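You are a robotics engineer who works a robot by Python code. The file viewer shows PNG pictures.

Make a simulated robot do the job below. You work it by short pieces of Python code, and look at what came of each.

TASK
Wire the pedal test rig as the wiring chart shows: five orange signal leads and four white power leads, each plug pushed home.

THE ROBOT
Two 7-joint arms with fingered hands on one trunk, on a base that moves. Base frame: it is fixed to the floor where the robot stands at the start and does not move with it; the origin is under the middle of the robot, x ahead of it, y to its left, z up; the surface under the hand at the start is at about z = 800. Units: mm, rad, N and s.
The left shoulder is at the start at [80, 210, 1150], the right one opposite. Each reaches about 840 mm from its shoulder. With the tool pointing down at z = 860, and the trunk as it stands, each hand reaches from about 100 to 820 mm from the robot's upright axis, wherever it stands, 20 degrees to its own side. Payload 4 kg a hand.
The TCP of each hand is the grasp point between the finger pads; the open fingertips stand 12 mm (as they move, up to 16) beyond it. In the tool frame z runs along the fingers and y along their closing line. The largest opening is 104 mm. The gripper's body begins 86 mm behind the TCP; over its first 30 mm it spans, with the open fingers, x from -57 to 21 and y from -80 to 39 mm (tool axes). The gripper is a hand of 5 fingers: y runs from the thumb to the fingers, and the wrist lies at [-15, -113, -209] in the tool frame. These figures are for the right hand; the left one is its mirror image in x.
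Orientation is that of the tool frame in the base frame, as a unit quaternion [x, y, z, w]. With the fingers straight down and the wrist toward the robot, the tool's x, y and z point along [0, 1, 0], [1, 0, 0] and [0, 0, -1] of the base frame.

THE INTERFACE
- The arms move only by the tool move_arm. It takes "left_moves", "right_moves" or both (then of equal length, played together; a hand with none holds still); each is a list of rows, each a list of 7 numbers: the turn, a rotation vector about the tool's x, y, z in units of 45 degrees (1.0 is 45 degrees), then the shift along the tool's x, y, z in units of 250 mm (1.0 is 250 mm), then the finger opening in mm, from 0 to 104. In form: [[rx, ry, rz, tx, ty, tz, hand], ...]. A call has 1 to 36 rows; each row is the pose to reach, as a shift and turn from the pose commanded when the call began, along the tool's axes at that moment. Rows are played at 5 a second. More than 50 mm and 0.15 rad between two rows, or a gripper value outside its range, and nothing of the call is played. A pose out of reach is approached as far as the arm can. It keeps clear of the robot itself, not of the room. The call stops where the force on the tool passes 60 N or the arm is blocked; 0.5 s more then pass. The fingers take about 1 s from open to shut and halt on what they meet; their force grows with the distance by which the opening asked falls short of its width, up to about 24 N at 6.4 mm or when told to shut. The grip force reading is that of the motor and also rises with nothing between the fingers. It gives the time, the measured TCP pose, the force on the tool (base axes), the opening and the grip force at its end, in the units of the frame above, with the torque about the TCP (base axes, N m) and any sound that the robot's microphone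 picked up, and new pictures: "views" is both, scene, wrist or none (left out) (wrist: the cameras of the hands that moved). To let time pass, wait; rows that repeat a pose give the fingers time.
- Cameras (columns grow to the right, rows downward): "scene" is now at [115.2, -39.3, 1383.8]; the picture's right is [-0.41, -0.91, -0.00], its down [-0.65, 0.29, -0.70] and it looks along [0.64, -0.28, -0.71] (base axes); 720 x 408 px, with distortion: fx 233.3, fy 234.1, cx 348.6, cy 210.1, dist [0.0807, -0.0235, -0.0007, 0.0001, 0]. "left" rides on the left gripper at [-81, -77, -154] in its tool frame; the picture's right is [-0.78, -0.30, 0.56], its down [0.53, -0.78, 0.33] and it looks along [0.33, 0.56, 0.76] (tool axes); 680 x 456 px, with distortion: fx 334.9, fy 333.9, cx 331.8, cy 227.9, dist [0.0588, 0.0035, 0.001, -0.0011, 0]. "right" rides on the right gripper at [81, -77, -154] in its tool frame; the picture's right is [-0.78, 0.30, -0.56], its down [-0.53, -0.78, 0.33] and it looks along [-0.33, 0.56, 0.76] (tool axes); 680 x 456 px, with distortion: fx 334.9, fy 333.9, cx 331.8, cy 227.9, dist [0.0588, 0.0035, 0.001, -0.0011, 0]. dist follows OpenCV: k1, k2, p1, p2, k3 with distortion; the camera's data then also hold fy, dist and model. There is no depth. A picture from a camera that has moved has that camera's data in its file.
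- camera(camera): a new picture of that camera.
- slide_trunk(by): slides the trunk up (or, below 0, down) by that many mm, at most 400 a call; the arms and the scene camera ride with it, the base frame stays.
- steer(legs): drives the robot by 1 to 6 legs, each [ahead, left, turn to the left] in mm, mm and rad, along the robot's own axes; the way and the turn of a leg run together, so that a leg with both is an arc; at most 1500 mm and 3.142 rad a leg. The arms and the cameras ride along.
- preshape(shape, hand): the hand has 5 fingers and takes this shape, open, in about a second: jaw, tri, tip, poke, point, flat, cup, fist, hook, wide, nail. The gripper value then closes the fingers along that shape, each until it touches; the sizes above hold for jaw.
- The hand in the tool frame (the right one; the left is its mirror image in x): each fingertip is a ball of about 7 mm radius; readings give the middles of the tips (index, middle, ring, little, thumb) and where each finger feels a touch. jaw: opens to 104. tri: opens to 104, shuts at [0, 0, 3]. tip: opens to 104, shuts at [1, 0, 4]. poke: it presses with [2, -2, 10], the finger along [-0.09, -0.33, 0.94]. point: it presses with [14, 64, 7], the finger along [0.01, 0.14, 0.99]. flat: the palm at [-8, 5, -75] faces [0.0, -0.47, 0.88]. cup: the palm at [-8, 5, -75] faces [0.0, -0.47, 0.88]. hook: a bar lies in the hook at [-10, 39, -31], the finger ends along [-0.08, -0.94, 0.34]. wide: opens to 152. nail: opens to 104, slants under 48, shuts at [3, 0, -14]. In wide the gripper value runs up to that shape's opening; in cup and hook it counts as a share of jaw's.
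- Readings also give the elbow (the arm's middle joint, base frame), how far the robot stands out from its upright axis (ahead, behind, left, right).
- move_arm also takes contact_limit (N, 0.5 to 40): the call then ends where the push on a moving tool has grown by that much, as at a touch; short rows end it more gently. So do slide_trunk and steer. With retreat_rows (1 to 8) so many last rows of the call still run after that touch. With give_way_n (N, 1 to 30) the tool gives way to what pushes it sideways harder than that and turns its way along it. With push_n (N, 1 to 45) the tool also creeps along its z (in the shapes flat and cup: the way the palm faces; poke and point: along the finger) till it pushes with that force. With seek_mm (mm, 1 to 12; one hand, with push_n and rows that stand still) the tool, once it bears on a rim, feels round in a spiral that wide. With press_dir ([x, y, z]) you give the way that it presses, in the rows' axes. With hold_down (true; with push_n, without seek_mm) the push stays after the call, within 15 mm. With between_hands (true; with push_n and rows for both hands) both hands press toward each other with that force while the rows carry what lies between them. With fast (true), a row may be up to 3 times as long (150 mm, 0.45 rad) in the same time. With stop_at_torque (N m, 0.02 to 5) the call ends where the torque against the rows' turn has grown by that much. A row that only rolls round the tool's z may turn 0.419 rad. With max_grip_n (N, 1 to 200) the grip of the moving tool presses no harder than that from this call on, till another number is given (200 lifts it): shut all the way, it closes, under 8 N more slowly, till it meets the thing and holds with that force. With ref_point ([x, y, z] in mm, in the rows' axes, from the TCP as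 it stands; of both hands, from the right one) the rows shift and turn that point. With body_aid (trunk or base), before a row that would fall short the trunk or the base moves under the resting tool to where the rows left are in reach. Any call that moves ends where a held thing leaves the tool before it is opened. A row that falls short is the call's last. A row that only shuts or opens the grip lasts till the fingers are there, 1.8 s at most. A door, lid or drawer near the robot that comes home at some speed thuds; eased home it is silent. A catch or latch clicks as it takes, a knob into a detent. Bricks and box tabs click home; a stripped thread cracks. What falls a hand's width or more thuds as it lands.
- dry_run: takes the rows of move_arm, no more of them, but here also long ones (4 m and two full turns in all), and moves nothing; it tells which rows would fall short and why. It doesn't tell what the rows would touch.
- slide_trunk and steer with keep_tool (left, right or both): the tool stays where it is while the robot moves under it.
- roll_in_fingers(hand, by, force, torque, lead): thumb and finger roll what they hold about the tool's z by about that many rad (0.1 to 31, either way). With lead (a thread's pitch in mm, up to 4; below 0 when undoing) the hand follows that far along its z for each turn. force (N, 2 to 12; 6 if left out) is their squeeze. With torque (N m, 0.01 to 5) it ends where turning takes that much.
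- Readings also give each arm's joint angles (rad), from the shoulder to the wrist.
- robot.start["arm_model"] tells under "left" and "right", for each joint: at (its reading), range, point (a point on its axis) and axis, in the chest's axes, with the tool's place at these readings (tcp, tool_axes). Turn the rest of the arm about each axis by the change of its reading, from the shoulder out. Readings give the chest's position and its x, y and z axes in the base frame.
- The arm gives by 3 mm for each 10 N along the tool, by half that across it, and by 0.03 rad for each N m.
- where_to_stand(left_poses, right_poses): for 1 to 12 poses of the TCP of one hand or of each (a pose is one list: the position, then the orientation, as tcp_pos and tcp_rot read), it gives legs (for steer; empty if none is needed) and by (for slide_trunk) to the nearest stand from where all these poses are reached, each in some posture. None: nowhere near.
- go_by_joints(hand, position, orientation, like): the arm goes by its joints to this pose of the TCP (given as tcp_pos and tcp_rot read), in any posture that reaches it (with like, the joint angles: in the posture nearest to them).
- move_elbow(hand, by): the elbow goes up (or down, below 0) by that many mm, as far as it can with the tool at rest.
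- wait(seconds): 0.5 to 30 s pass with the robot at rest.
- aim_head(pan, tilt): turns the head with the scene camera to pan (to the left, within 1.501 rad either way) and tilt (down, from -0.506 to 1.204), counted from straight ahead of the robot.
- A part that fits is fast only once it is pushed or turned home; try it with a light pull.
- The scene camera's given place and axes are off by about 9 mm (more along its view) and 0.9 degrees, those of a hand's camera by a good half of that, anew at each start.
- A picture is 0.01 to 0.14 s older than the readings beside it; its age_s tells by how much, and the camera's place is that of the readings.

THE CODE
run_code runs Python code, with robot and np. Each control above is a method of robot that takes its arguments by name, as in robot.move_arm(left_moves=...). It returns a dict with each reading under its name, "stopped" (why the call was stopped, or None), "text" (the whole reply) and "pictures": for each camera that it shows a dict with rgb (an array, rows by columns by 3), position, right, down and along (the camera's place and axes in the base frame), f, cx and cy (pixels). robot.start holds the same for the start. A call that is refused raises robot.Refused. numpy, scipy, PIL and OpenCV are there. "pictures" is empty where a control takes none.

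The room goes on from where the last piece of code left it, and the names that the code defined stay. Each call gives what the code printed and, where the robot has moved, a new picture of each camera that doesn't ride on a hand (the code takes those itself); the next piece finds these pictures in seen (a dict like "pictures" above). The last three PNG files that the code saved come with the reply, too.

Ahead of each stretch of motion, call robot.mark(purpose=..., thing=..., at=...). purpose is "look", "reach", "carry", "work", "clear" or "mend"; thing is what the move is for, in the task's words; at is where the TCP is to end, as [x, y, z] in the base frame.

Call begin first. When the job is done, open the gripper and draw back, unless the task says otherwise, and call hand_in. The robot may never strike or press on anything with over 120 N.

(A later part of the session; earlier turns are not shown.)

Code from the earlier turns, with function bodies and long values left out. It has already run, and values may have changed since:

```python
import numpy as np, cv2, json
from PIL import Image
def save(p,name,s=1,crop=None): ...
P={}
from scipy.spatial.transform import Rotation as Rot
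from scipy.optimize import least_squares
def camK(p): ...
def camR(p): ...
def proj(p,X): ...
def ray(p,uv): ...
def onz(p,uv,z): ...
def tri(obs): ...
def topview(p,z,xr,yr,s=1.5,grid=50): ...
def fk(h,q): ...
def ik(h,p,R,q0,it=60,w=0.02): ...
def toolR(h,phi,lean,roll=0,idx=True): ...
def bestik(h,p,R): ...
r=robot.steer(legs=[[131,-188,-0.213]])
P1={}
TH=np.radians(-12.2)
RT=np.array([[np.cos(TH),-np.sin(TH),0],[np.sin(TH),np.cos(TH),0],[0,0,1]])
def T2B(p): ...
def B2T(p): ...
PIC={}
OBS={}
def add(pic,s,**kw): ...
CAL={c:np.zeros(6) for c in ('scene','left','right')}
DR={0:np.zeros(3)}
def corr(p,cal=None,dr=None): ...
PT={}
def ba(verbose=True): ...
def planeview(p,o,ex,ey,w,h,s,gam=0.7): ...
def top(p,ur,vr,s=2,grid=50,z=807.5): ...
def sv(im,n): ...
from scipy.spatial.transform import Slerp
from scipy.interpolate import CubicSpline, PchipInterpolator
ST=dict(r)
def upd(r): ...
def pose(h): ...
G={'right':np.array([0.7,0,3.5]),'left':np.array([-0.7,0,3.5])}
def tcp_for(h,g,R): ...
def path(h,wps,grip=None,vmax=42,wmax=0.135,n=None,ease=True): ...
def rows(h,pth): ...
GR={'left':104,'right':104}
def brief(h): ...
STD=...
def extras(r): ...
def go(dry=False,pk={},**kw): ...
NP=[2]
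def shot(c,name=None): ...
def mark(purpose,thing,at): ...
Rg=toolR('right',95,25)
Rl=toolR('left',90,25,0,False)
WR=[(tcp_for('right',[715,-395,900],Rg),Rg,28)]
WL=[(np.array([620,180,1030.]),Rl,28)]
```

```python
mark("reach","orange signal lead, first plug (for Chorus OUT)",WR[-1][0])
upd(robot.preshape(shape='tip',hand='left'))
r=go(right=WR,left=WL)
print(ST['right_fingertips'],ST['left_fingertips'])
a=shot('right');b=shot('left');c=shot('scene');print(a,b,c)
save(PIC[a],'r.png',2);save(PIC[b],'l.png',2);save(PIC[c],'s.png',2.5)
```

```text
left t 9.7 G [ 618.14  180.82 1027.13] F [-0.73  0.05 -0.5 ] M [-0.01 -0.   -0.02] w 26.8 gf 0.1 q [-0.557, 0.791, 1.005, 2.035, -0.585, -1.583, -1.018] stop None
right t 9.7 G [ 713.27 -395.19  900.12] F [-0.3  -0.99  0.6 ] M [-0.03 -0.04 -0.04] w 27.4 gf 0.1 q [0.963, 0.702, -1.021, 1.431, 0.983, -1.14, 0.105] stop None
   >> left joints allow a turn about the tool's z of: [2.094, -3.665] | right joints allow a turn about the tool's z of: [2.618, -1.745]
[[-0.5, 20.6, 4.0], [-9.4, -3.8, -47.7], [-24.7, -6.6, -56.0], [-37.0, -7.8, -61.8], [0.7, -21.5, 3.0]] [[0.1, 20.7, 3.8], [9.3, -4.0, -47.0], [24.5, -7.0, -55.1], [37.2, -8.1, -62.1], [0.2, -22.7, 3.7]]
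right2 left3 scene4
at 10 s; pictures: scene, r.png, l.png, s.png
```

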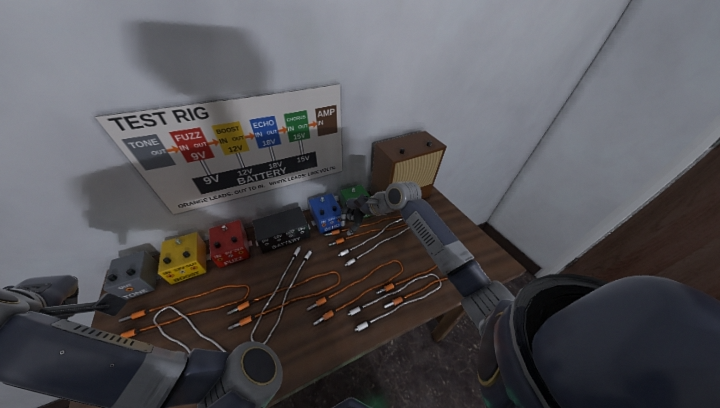

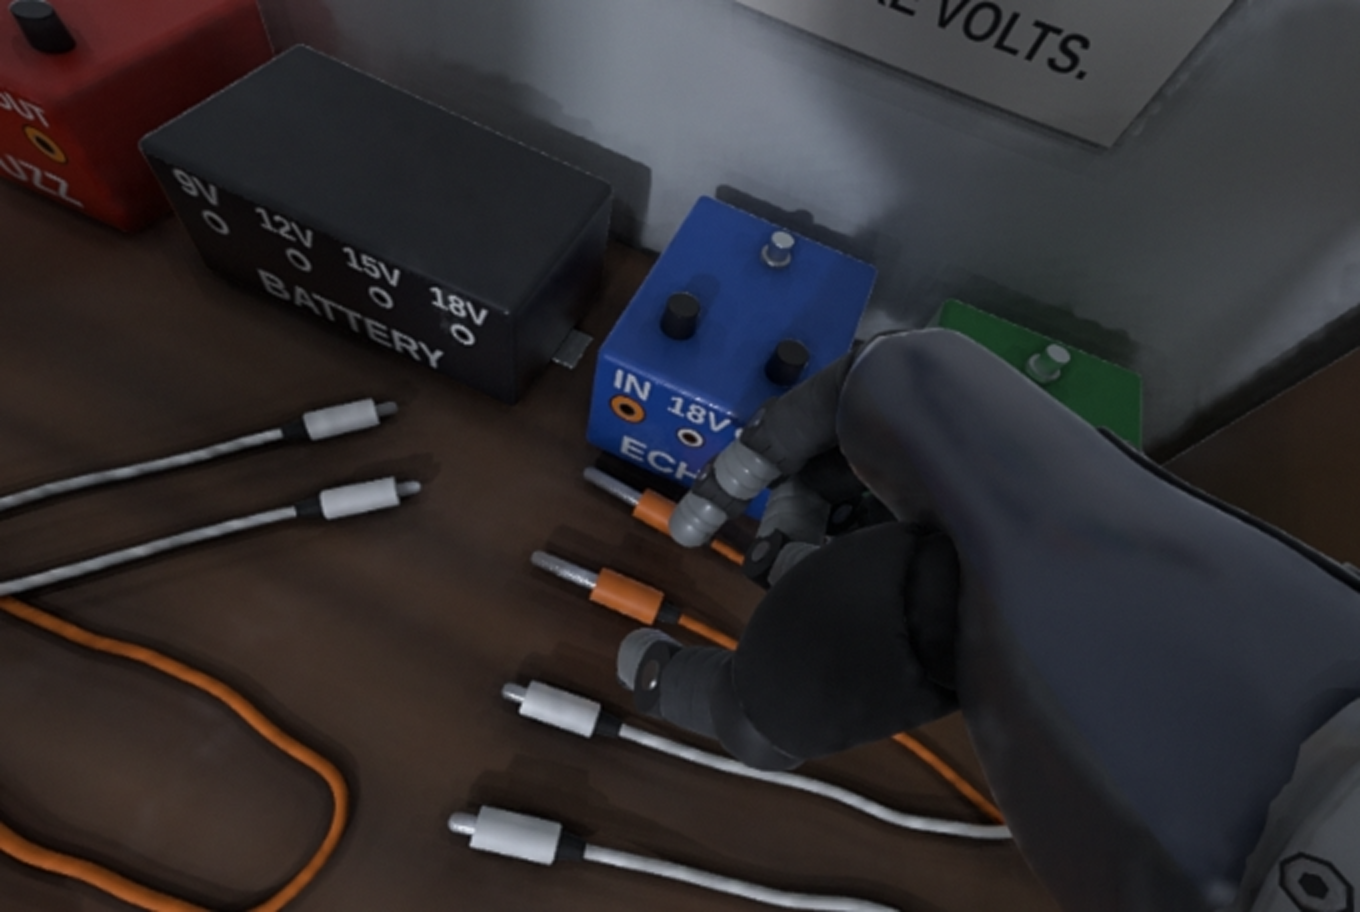

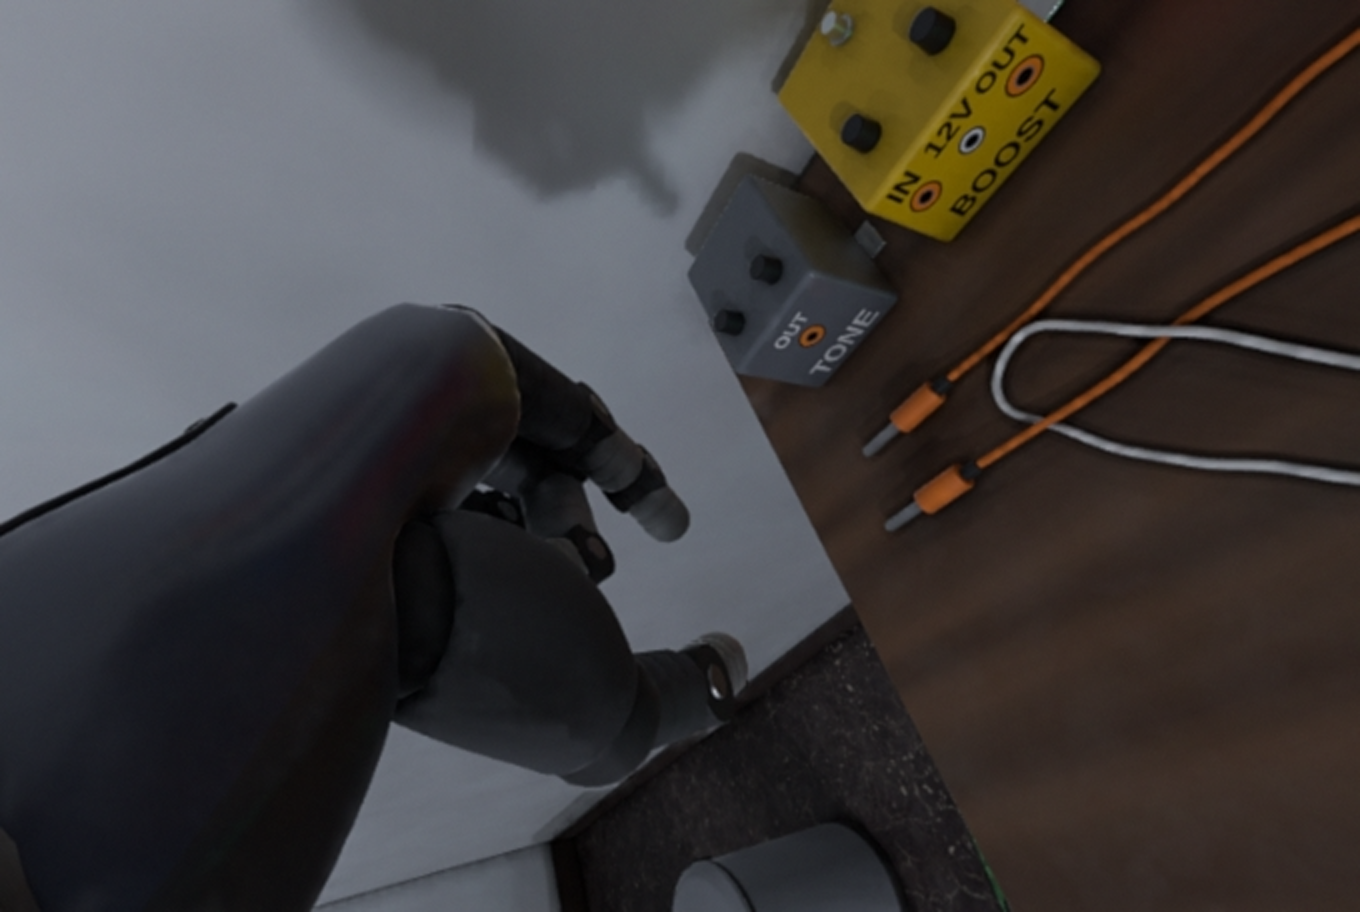

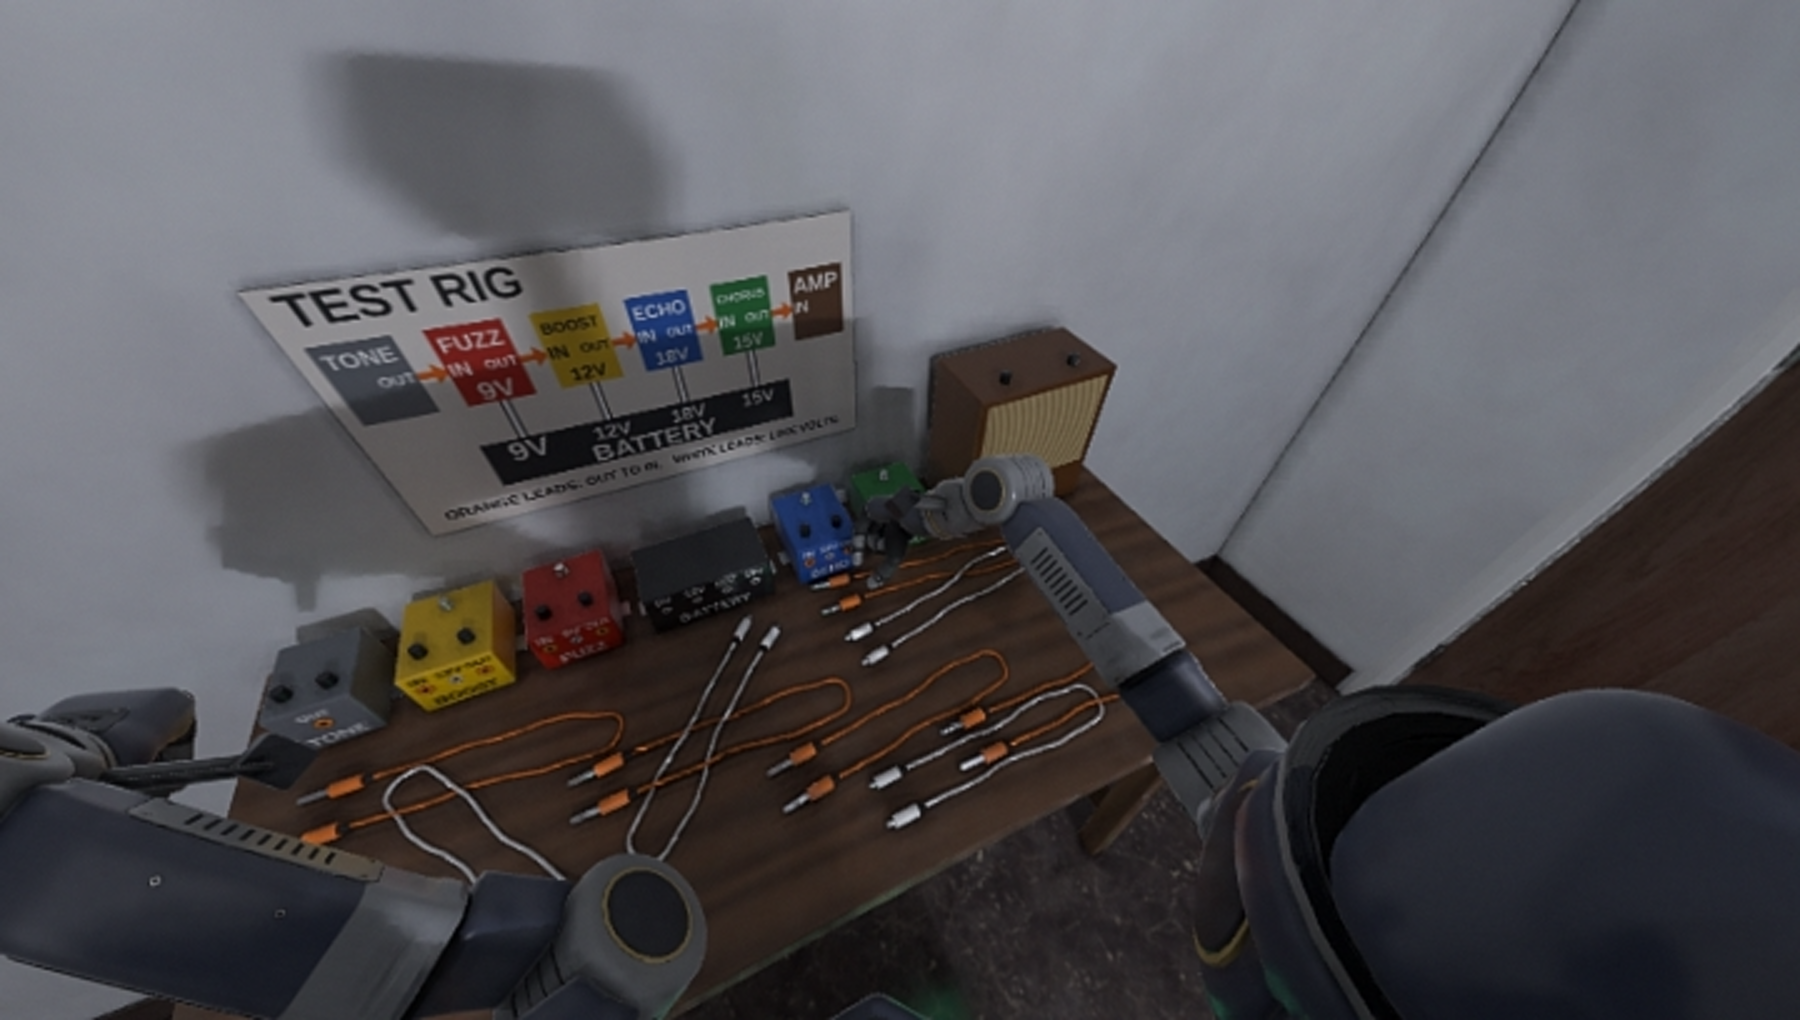

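```python
SK={'tone_out':203,'boost_in':112,'boost_v':82,'boost_out':52,'fuzz_in':-17,'fuzz_v':-47,'fuzz_out':-77,'bat9':-155.6,'bat12':-195.6,'bat15':-235.6,'bat18':-275.6,'echo_in':-355,'echo_v':-385,'echo_out':-415,'cho_in':-484.4,'cho_v':-514.4,'cho_out':-544.4,'amp_in':-650}
def sk(k): return B2T(PT[k]) if k in PT else np.array([802,SK[k],850.])
def face(p,k,w=30,s=6,gam=0.7): return planeview(p,sk(k),[0,-1,0],[0,0,-1],w,w,s,gam)
def ringfit(pn,k,s=6,w=30):
    p=PIC[pn]; white=k.endswith('_v') or k.startswith('bat')
    im=face(p,k,w,s,1.0).astype(np.float32)
    ro,ri=(5.2,3.0) if white else (7.2,3.5)
    n=int((ro+2.2)*s); yy,xx=np.mgrid[-n:n+1,-n:n+1]/s; rr=np.hypot(xx,yy)
    sm=lambda x:1/(1+np.exp(-x/0.5))
    B=np.stack([1-sm(rr-ri),sm(rr-ri)*(1-sm(rr-ro)),sm(rr-ro)],-1); m=(rr<ro+2.2).astype(np.float32)
    Q,_=np.linalg.qr(np.c_[np.ones(int(m.sum())),B[m>0][:,:2]])
    num=0;den=0
    for c in range(3):
        I=np.ascontiguousarray(im[...,c]); cs=[]
        for j in range(3):
            T=np.zeros_like(m);T[m>0]=Q[:,j]; cs.append(cv2.matchTemplate(I,T,cv2.TM_CCORR))
        num=num+cs[1]**2+cs[2]**2; den=den+cv2.matchTemplate(I*I,m,cv2.TM_CCORR)-cs[0]**2
    sc=num/(den+1e-3)*np.sqrt(num/num.max())
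    iy,ix=np.unravel_index(sc.argmax(),sc.shape); q=float((num/den)[iy,ix])
    if not(0<iy<sc.shape[0]-1 and 0<ix<sc.shape[1]-1): return None,0,im
    dx=0.5*(sc[iy,ix-1]-sc[iy,ix+1])/(sc[iy,ix-1]-2*sc[iy,ix]+sc[iy,ix+1]); dy=0.5*(sc[iy-1,ix]-sc[iy+1,ix])/(sc[iy-1,ix]-2*sc[iy,ix]+sc[iy+1,ix])
    cx=ix+dx+n;cy=iy+dy+n; c0=(im.shape[0]-1)/2
    X=sk(k)+np.array([0,-(cx-c0)/s,-(cy-c0)/s])
    v=(255*(im/255)**0.7).astype(np.uint8); cv2.circle(v,(int(cx*16),int(cy*16)),int(ro*s*16),(0,255,0),1,cv2.LINE_AA,4);cv2.drawMarker(v,(int(round(cx)),int(round(cy))),(0,255,0),0,6,1)
    return X,q,v
def rings(pn,ks,store=True,qmin=0.5):
    ims=[]
    for k in ks:
        X,q,v=ringfit(pn,k); v=v.astype(np.uint8)
        if X is not None and q>qmin and store: OBS[(pn,k)]=proj(corr(PIC[pn]),T2B(X))
        cv2.putText(v,'%s %s'%(pn,k),(2,12),0,0.42,(255,255,0),1); cv2.putText(v,'%.2f '%q+('' if X is None else '%.1f %.1f'%tuple((X-sk(k))[1:])),(2,v.shape[0]-4),0,0.42,(255,255,0),1)
        ims.append(v)
    return ims
def tile(ims,n=8):
    ims=ims+[np.zeros_like(ims[0])]*(-len(ims)%n)
    return np.vstack([np.hstack(ims[i:i+n]) for i in range(0,len(ims),n)])
ims=[]
for pn in ['left0','right0','left1','right1']:
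    ims+=rings(pn,[b for a,b in list(OBS) if a==pn and b in SK and not(pn=='left1' and b in('tone_out','fuzz_out','bat9','bat12'))])
ims+=rings('right2',['fuzz_out','bat9','bat12','bat15','bat18','echo_in','echo_v'])
ims+=rings('left3',['tone_out','boost_in','boost_v','boost_out'])
sv(tile(ims),'a.png')
add('right2',2,chartBR=(1110,147),battl=(299,43),battr=(612,184),echotl=(702,196))
ba()
```

```text
scene [-0.26  0.23 -0.01] [ 4.47  1.61 -0.5 ]
left [ 0.23  0.12 -0.12] [0.49 1.33 6.94]
right [0.98 0.01 0.34] [-1.82 -3.34 -3.34]
drift [-1.37  3.04] -0.051971140837929114
amp_in [ 812.47 -651.5   829.2 ] [0.26 0.64]
ampfl [ 812.15 -611.12 1031.96] [0.25 1.95 0.75]
amptl [ 934.92 -610.74 1035.17] [0.48 0.44 1.75 1.38]
bat12 [ 802.78 -190.95  839.23] [0.24 0.14 1.25 0.21]
bat15 [ 802.73 -231.35  839.44] [0.13 0.15 0.27 0.07]
bat18 [ 802.94 -271.31  839.32] [0.22 0.19 0.36 0.2  0.1 ]
bat9 [ 802.88 -150.62  838.86] [0.28 0.2  3.3  0.72 0.3 ]
battl [ 901.45 -126.95  864.72] [0.95 1.28 0.37 0.52]
battr [ 898.48 -295.88  868.41] [0.82 0.57 0.46]
boost_in [797.9  118.22 844.13] [0.22 0.06 0.36]
boost_out [798.41  58.92 843.46] [0.17 0.39]
chartBL [956.51  78.03 932.66] [0.24 0.48]
chartBR [ 948.34 -486.03  940.56] [0.8  0.14 0.91 0.12 0.17 0.65]
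chartTL [ 948.5    74.92 1237.7 ] [0.03 0.06]
chartTR [ 948.83 -486.3  1239.74] [0.21 0.19]
cho_in [ 803.2  -482.2   839.79] [0.21 0.16 0.28 0.07]
cho_out [ 803.3  -542.52  840.34] [0.11 0.24 0.24 0.42]
cho_v [ 802.11 -512.41  841.82] [0.24 0.33]
echo_in [ 802.58 -351.68  840.02] [0.25 0.08 0.11 0.4  0.57]
echo_out [ 802.54 -411.85  840.32] [0.34 0.17 0.11 0.61 0.43]
echo_v [ 802.73 -381.99  840.43] [0.13 0.14 0.34 0.09]
echotl [ 924.37 -335.45  863.56] [0.09 1.72 0.34 0.64]
fuzz_in [801.45  -9.95 839.94] [0.08 0.2 ]
fuzz_out [802.33 -70.61 838.44] [0.33 0.17 0.66 0.16 0.12]
fuzztr [921.65 -87.23 861.65] [0.69 1.07]
tone_out [797.64 211.95 840.65] [0.26 0.56 0.11]
at 10 s; pictures: a.png
```

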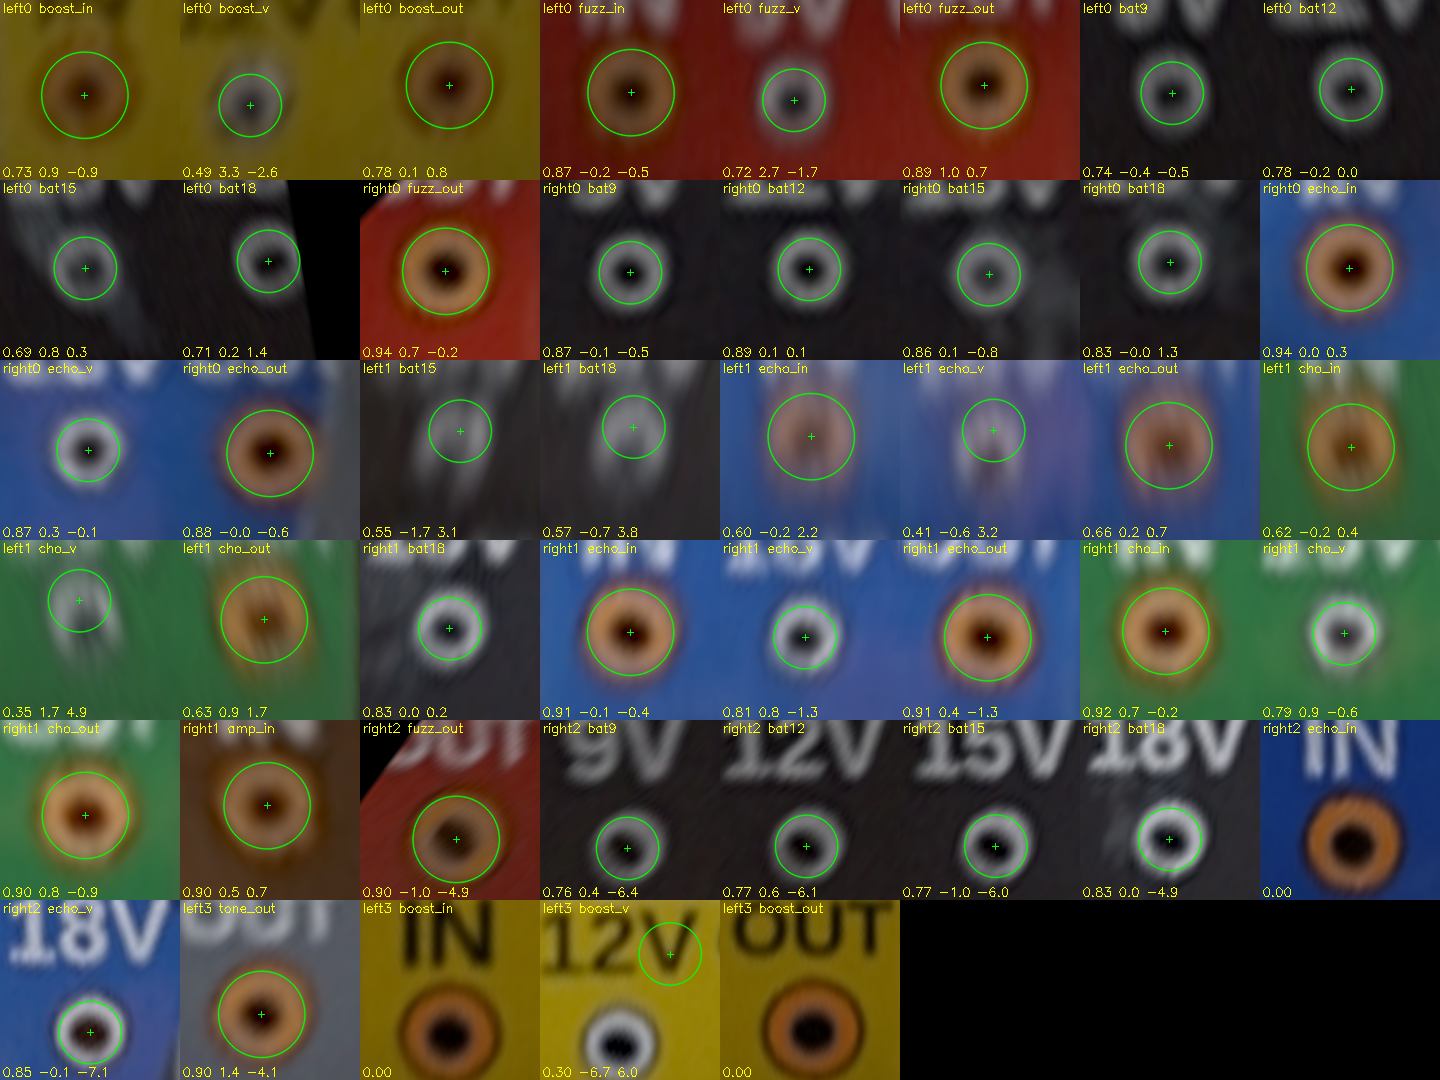

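```python
import inspect
def ringfit(pn,k,s=6,w=30):
    p=PIC[pn]; white=k.endswith('_v') or k.startswith('bat')
    im=face(p,k,w,s,1.0).astype(np.float32)
    ro,ri=(5.8,3.2) if white else (7.7,3.5)
    n=int((ro+2.2)*s); yy,xx=np.mgrid[-n:n+1,-n:n+1]/s; rr=np.hypot(xx,yy)
    sm=lambda x:1/(1+np.exp(-x/0.5))
    B=np.stack([1-sm(rr-ri),sm(rr-ri)*(1-sm(rr-ro)),sm(rr-ro)],-1); m=(rr<ro+2.2).astype(np.float32)
    Q,_=np.linalg.qr(np.c_[np.ones(int(m.sum())),B[m>0][:,:2]])
    num=0;den=0
    for c in range(3):
        I=np.ascontiguousarray(im[...,c]); cs=[]
        for j in range(3):
            T=np.zeros_like(m);T[m>0]=Q[:,j]; cs.append(cv2.matchTemplate(I,T,cv2.TM_CCORR))
        num=num+cs[1]**2+cs[2]**2; den=den+cv2.matchTemplate(I*I,m,cv2.TM_CCORR)-cs[0]**2
    sc=num/(den+1e-3)*np.sqrt(num/num.max())
    iy,ix=np.unravel_index(sc.argmax(),sc.shape); q=float((num/den)[iy,ix])
    v=(255*(im/255)**0.7).astype(np.uint8)
    if not(0<iy<sc.shape[0]-1 and 0<ix<sc.shape[1]-1): return None,0,v
    dx=0.5*(sc[iy,ix-1]-sc[iy,ix+1])/(sc[iy,ix-1]-2*sc[iy,ix]+sc[iy,ix+1]); dy=0.5*(sc[iy-1,ix]-sc[iy+1,ix])/(sc[iy-1,ix]-2*sc[iy,ix]+sc[iy+1,ix])
    cx=ix+dx+n;cy=iy+dy+n; c0=(im.shape[0]-1)/2
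    X=sk(k)+np.array([0,-(cx-c0)/s,-(cy-c0)/s])
    cv2.circle(v,(int(cx*16),int(cy*16)),int(ro*s*16),(0,255,0),1,cv2.LINE_AA,4);cv2.drawMarker(v,(int(round(cx)),int(round(cy))),(0,255,0),0,6,1)
    return X,q,v
PT['boost_v']=(PT['boost_in']+PT['boost_out'])/2; PT['fuzz_v']=(PT['fuzz_in']+PT['fuzz_out'])/2
for k in ['bat9','bat12','bat15','bat18','echo_v','cho_v','fuzz_out','tone_out']: OBS.pop(('left1',k),None)
ims=rings('right2',['fuzz_out','bat9','bat12','bat15','bat18','echo_in','echo_v'])+rings('left3',['tone_out','boost_in','boost_v','boost_out'])+rings('left0',['boost_v','fuzz_v'])
add('scene4',2.5,tone_out=(323,723),boost_in=(425,689),boost_out=(486,670),fuzz_in=(549,649),fuzz_out=(602,632),echo_in=(811,563),chartTL=(240,292),chartTR=(850,210),chartBR=(856,427),chartBL=(434,536),amptl=(933,357),ampfl=(983,403))
sv(tile(ims),'a.png'); ba()
def tips_overlay(pn,s=2):
    p=PIC[pn]; h=p['cam']; st=p['st']; im=cv2.resize(p['rgb'],None,fx=s,fy=s,interpolation=cv2.INTER_CUBIC); im=(255*(im/255.)**0.7).astype(np.uint8)
    R=Rot.from_quat(st[h+'_tcp_rot']).as_matrix(); c=corr(p)
    for t in np.array(st[h+'_fingertips'])[[0,4]]:
        X=np.array(st[h+'_tcp_pos'])+R@t; uv=(proj(c,X)+.5)*s-.5; d=(X-c['position'])@c['along']
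        cv2.circle(im,tuple(int(x) for x in uv),int(7/d*p['f']*s),(0,255,0),1,cv2.LINE_AA)
    return im
sv(np.hstack([tips_overlay('right2',4)[850:1550,1050:1650],tips_overlay('left3',4)[850:1550,1100:1700]]),'b.png')
sv(np.hstack([top(PIC[k],(620,830),(-440,-330),5,20) for k in ('right2','right1','left1')]),'c.png')
```

```text
scene [-0.2   0.46  0.04] [ 6.1   2.09 -1.02]
left [ 0.35  0.07 -0.11] [-1.34  1.85  7.75]
right [0.68 0.02 0.46] [-3.52 -1.55 -0.93]
drift [-2.73  1.13] 0.02713294047917121
amp_in [ 812.83 -649.33  828.51] [0.29 0.74]
ampfl [ 808.45 -608.39 1032.8 ] [0.28 2.13 0.35 0.63]
amptl [ 936.58 -608.7  1033.22] [0.61 0.31 2.09 1.17 1.25]
bat12 [ 801.87 -190.31  838.05] [0.04 0.1  0.04]
bat15 [ 801.82 -230.52  838.51] [0.05 0.17 0.04]
bat18 [ 801.81 -270.43  838.72] [0.02 0.06 0.23 0.13]
bat9 [ 801.97 -149.99  837.54] [0.05 0.05 0.77 0.1 ]
battl [ 900.6  -125.55  863.53] [0.83 1.21 0.9  0.44]
battr [ 898.66 -293.94  866.55] [0.59 0.45 0.42]
boost_in [794.79 118.75 844.88] [0.09 0.22 0.62 0.19 0.43]
boost_out [797.89  59.88 841.37] [0.48 0.26 0.08 0.48]
boost_v [796.11  89.41 843.49] [0.15 0.08]
chartBL [944.74  76.3  939.51] [0.19 0.19 0.29]
chartBR [ 949.13 -484.2   938.64] [1.   0.13 1.12 0.07 0.16 0.83 0.13]
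chartTL [ 948.5    77.26 1237.15] [0.04 0.4  0.36]
chartTR [ 949.53 -485.47 1238.3 ] [0.13 0.04 0.14]
cho_in [ 803.18 -480.52  838.65] [0.15 0.1  0.19 0.14]
cho_out [ 803.19 -540.75  839.56] [0.12 0.21 0.32 0.38]
echo_in [ 802.58 -350.24  838.51] [0.34 0.45 0.18 0.25 0.47 0.17 0.33]
echo_out [ 802.53 -410.23  838.96] [0.47 0.28 0.09 0.72 0.49]
echo_v [ 801.85 -380.5   839.78] [0.08 0.22 0.09]
echotl [ 924.24 -333.47  862.16] [0.03 1.7  0.32 0.57]
fuzz_in [799.5   -8.9  839.75] [0.14 0.2  0.13]
fuzz_out [801.89 -69.35 836.67] [0.1  0.08 0.23 0.04 0.21]
fuzztr [920.24 -85.8  861.27] [0.51 0.72]
tone_out [787.22 207.22 852.94] [0.26 0.04 0.3 ]
at 10 s; pictures: a.png, b.png, c.png
```

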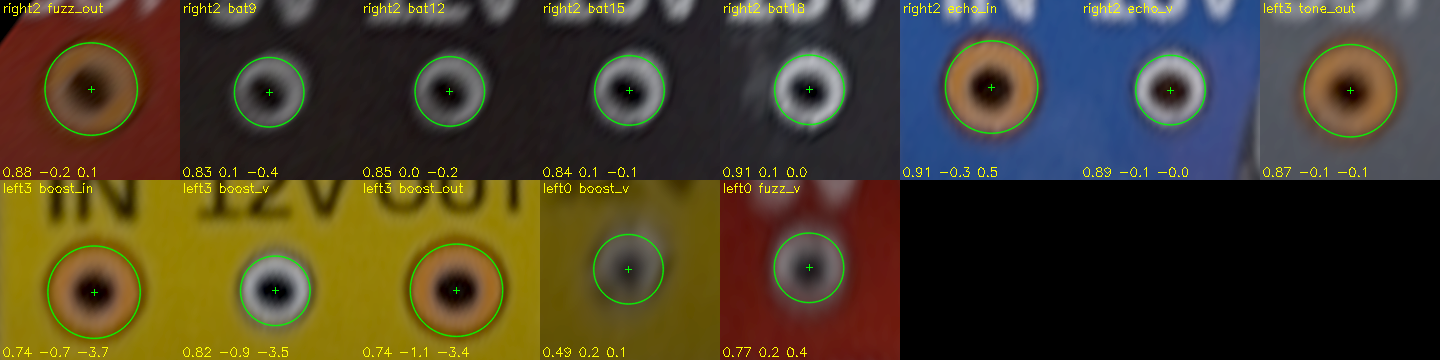

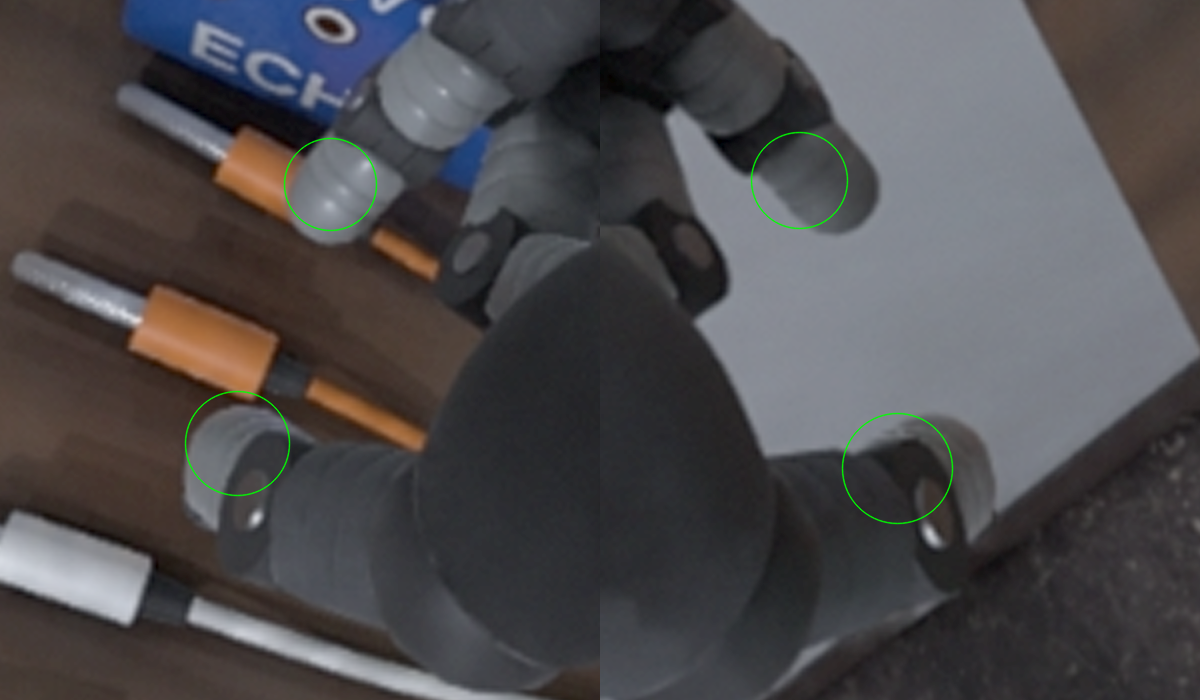

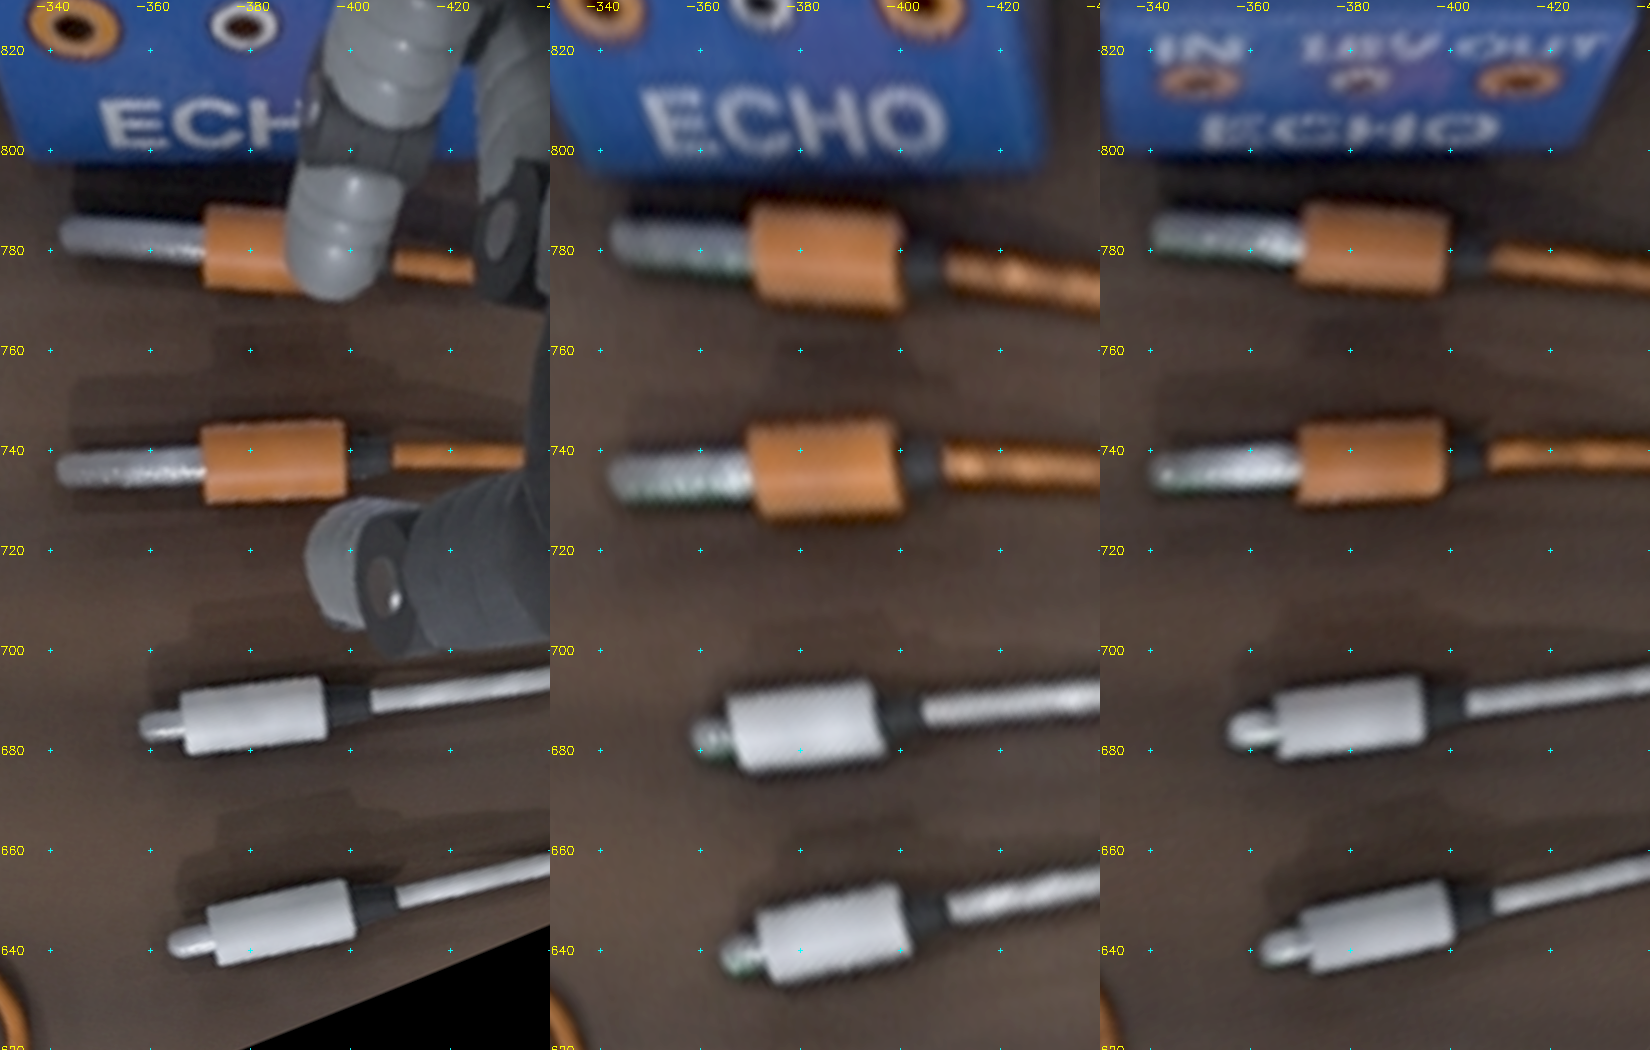

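```python
TIPOBS=[('right2',0,(np.array([1050+335,850+200])+.5)/4-.5),('right2',4,(np.array([1050+236,850+458])+.5)/4-.5),
        ('left3',0,(np.array([1100+233,850+188])+.5)/4-.5),('left3',4,(np.array([1100+344,850+467])+.5)/4-.5)]
PL=np.array([802.,0,839.])
KNOWN={}   # socket -> table-frame place found by plugging in
def ba(verbose=True):
    global PL
    names=sorted({k for _,k in OBS if k in SK or sum(1 for a,b in OBS if b==k)>=2})
    pics=sorted({a for a,b in OBS})
    for k in names:
        if k not in PT: PT[k]=T2B(sk(k)) if k in SK else tri([(corr(PIC[a]),uv) for (a,b),uv in OBS.items() if b==k])[0]
    cams=['scene','left','right']
    x0=np.r_[np.concatenate([CAL[c] for c in cams]),DR[0],PL,np.concatenate([PT[k] for k in names])]
    idx={a:[(names.index(b),uv,0.25 if (b in SK and PIC[a]['cam']!='scene' and a!='left1') else 0.6) for (aa,b),uv in OBS.items() if aa==a and b in names] for a in pics}
    si=[i for i,k in enumerate(names) if k in SK]
    tp=[]
    for a,j,uv in TIPOBS:
        p=PIC[a];h=p['cam'];st=p['st']; tp.append((a,np.array(st[h+'_tcp_pos'])+Rot.from_quat(st[h+'_tcp_rot']).apply(st[h+'_fingertips'][j]),uv))
    def f(x):
        X=x[24:].reshape(-1,3); out=[]; pc={}
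        for a in set(pics)|{t[0] for t in tp}:
            c=cams.index(PIC[a]['cam']); pc[a]=corr(PIC[a],x[6*c:6*c+6],{0:x[18:21]})
        for a in pics:
            if not idx[a]: continue
            out.append(((proj(pc[a],X[[i[0] for i in idx[a]]])-np.array([u[1] for u in idx[a]]))/np.array([u[2] for u in idx[a]])[:,None]).ravel())
        for a,Y,uv in tp: out.append((proj(pc[a],Y)-uv)/1.5)
        for c in range(3):
            s=1 if c==0 else 0.55
            out.append(x[6*c:6*c+3]/(0.009*s)); out.append(x[6*c+3:6*c+6]/(5.5*s))
        out.append(x[18:21]/np.array([3,3,0.004]))
        S=B2T(X[si]); out.append((S[:,0]-x[21]-x[22]*(S[:,1]+215))/0.3); out.append((S[:,2]-x[23])/0.2)
        return np.concatenate(out)
    s=least_squares(f,x0,loss='soft_l1',f_scale=2,x_scale='jac')
    x=s.x
    for i,c in enumerate(cams): CAL[c]=x[6*i:6*i+6]
    DR[0]=x[18:21]; PL=x[21:24]
    for i,k in enumerate(names): PT[k]=x[24+3*i:27+3*i]
    if verbose:
        for c in cams: print(c,np.degrees(CAL[c][:3]),CAL[c][3:])
        print('drift',DR[0][:2],np.degrees(DR[0][2]),'plane',PL[0],np.degrees(PL[1]),PL[2],'tips',[proj(corr(PIC[a]),Y)-uv for a,Y,uv in tp])
        for k in names:
            if verbose==2 or k in SK: print(k,B2T(PT[k]),np.array([np.linalg.norm(proj(corr(PIC[a]),PT[k])-uv) for (a,b),uv in OBS.items() if b==k]))
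ba()
sv(np.hstack([top(PIC[k],(700,830),(-440,-330),5,20) for k in ('right2','right1','left1')]),'c.png')
```

```text
scene [-0.16  0.26 -0.05] [0.51 1.43 0.17]
left [ 0.17 -0.29 -0.33] [-6.47  2.32 11.75]
right [0.69 0.13 0.29] [-4.45 -3.81 -0.5 ]
drift [-0.79  0.95] 0.012319562273153393 plane 803.7696804226691 -0.1711521828695623 838.8573979372368 tips [array([ 1.06, -0.2 ]), array([3.04, 0.84]), array([-1.43, -1.  ]), array([-2.44,  2.92])]
amp_in [ 805.09 -643.25  838.87] [0.12 1.14]
bat12 [ 803.69 -187.82  838.83] [0.07 0.11 0.02]
bat15 [ 803.75 -228.    838.91] [0.1  0.04 0.09]
bat18 [ 803.78 -267.97  838.96] [0.19 0.01 0.12 0.13]
bat9 [ 803.6  -147.68  838.71] [0.26 0.24 0.66 0.12]
boost_in [802.72 123.07 838.85] [0.09 0.37 0.69 0.03 0.36]
boost_out [802.91  62.83 838.86] [0.29 0.43 0.07 0.62]
boost_v [802.89  92.93 838.87] [0.13 0.04]
cho_in [ 804.53 -477.98  838.86] [0.33 0.06 0.22 0.09]
cho_out [ 804.71 -538.3   838.89] [0.69 0.21 0.21 0.42]
cho_v [ 804.7  -507.91  838.88] [0.09]
echo_in [ 804.2  -347.95  838.89] [0.13 0.53 0.17 0.34 0.55 0.13 0.39]
echo_out [ 804.34 -407.89  838.9 ] [0.27 0.26 0.1  0.7  0.48]
echo_v [ 804.27 -378.06  838.91] [0.2  0.22 0.13]
fuzz_in [803.18  -6.79 838.87] [0.05 0.21 0.15]
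fuzz_out [803.34 -67.64 838.59] [0.56 0.33 0.16 0.15 0.27]
fuzz_v [803.3  -36.87 838.88] [0.07]
tone_out [802.49 218.12 838.86] [0.23 0.02 0.34]
at 10 s; pictures: c.png
```

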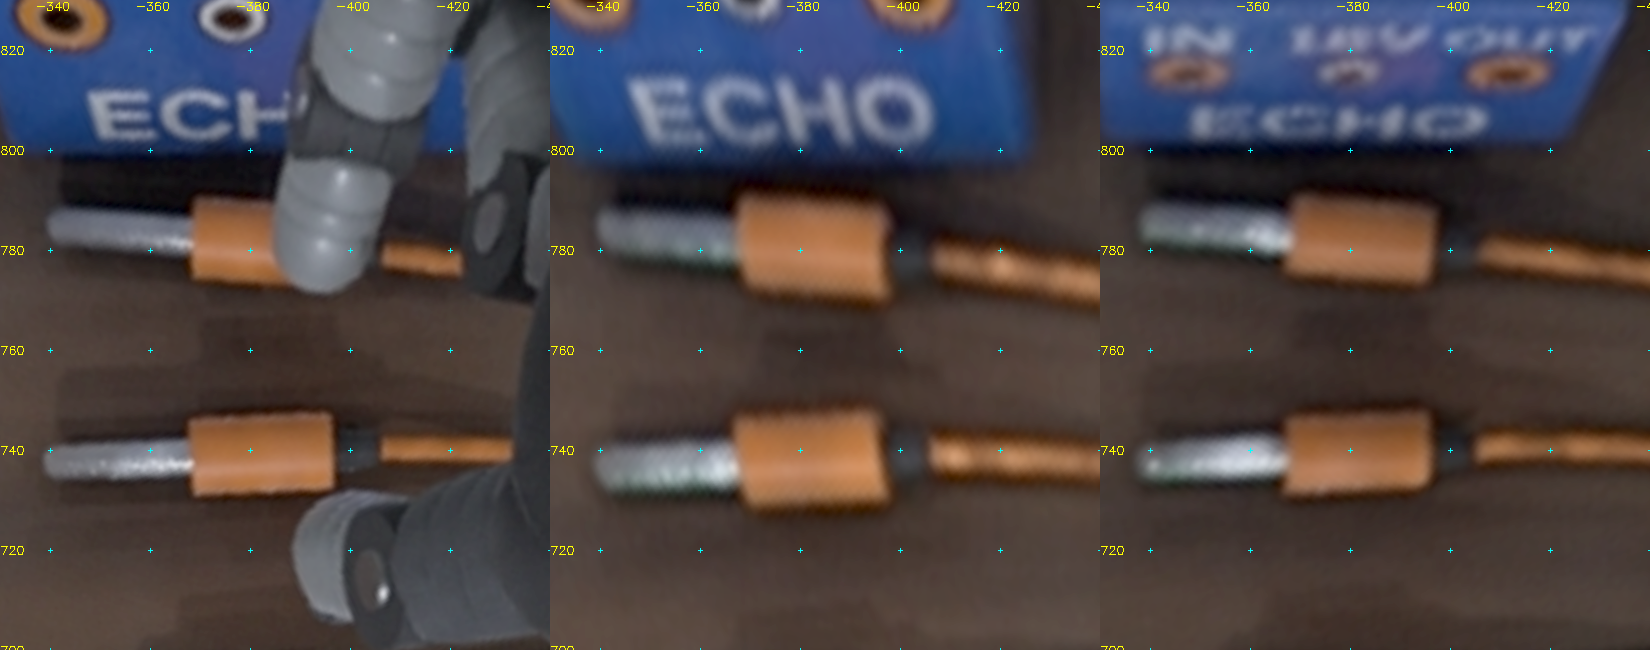

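```python
Rg=toolR('right',93,25); g=np.array([739.3,-382.3,807.5])
mark("reach","orange signal lead, first plug (for Chorus OUT)",tcp_for('right',g,Rg))
go(right=[(tcp_for('right',g+[-3,-1,40],Rg),Rg,28),(tcp_for('right',g+[0,0,12],Rg),Rg,28)])
a=shot('right');print(a); sv(top(PIC[a],(690,810),(-440,-330),6,20),'a.png'); save(PIC[a],'r.png',2)
```

```text
right t 11.2 G [ 740.58 -381.82  818.73] F [-0.92  0.01 -0.4 ] M [-0.01 -0.    0.04] w 27.0 gf 0.1 q [0.853, 0.641, -1.033, 1.185, 0.974, -0.894, 0.005] stop None
   >> right joints allow a turn about the tool's z of: [2.269, -1.222]
right5
at 11 s; pictures: scene, a.png, r.png
```

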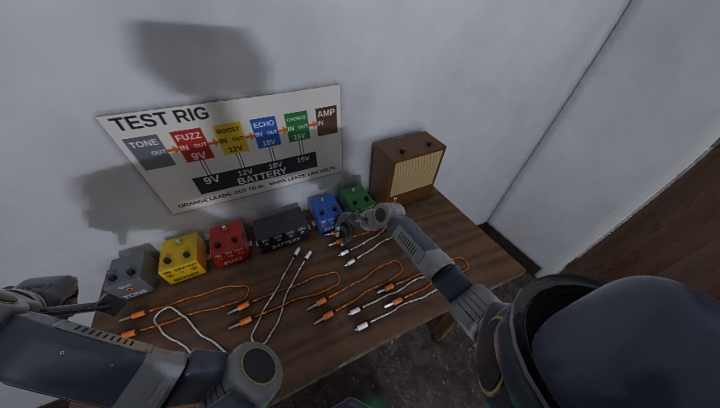

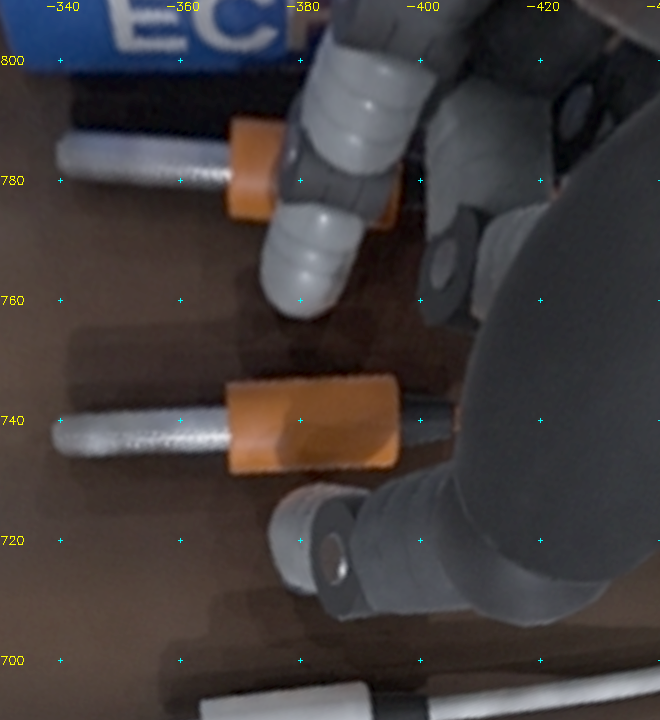

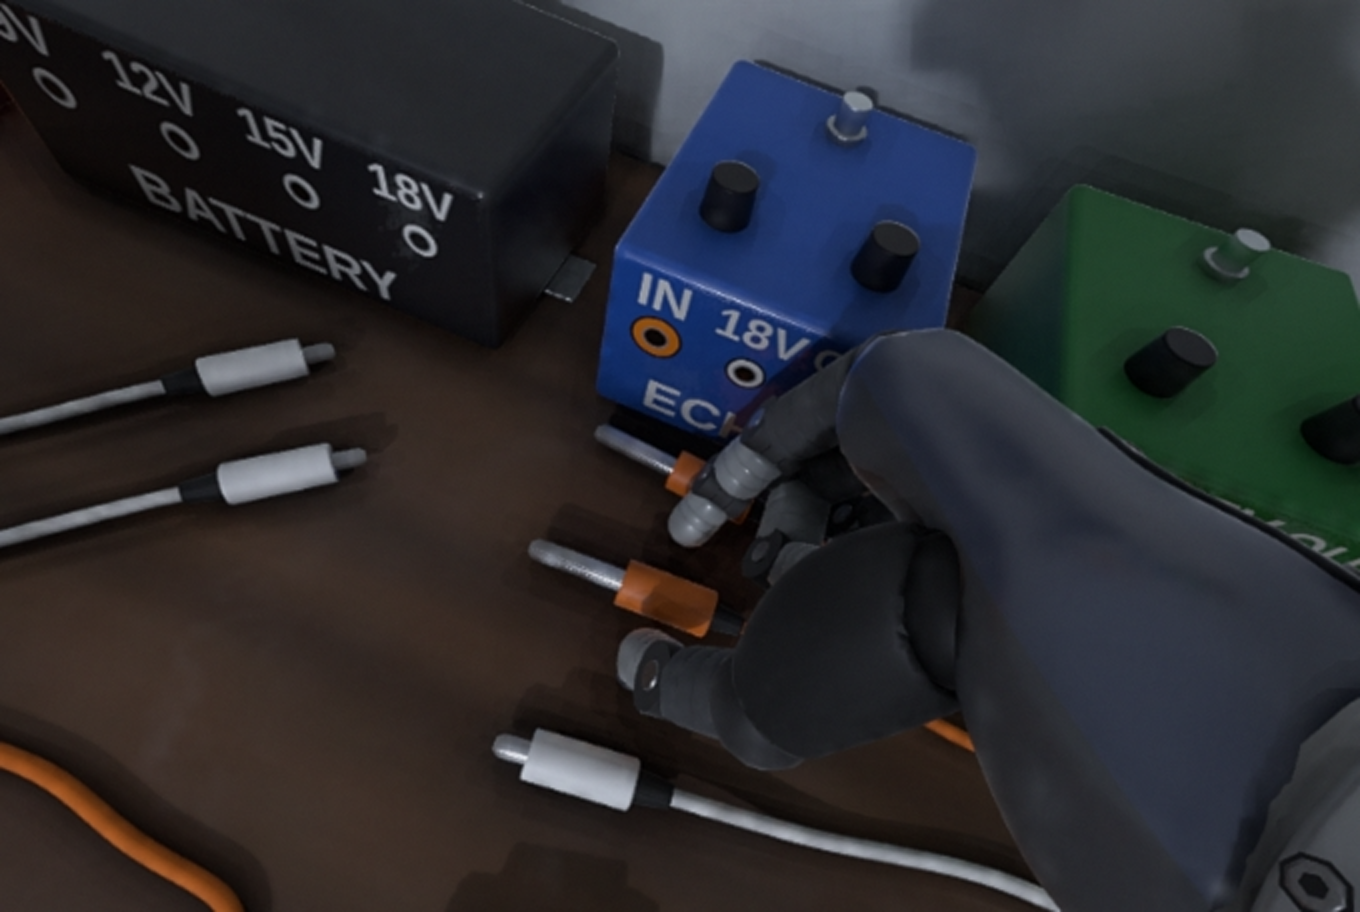

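```python
go(right=[(tcp_for('right',[739.4,-382.2,802],Rg),Rg,26)],pk=dict(vmax=2.5),contact_limit=2.0)
print(ST['right_fingertips'])
a=shot('right');print(a); save(PIC[a],'r.png',4,(230,190,450,410))
```

```text
right t 13.1 G [ 740.13 -382.67  810.01] F [-0.03 -0.31 -1.2 ] M [ 0.03 -0.01 -0.01] w 27.9 gf 0.0 q [0.846, 0.635, -1.031, 1.166, 0.969, -0.881, -0.005] stop stopped in row 7 (right hand): the force on the tool changed by as much as was asked; the commanded pose now lies on the row's line, as far along as the tool got
   >> right joints allow a turn about the tool's z of: [2.094, -1.222] | stopped in row 7 (right hand): the force on the tool changed by as much as was asked; the commanded pose now lies on the row's line, as far along as the tool got
[[-0.1, 19.9, 4.0], [-9.4, -3.8, -47.7], [-24.7, -6.6, -56.0], [-37.0, -7.8, -61.8], [0.1, -21.3, 1.7]]
right6
at 13 s; pictures: scene, r.png
```

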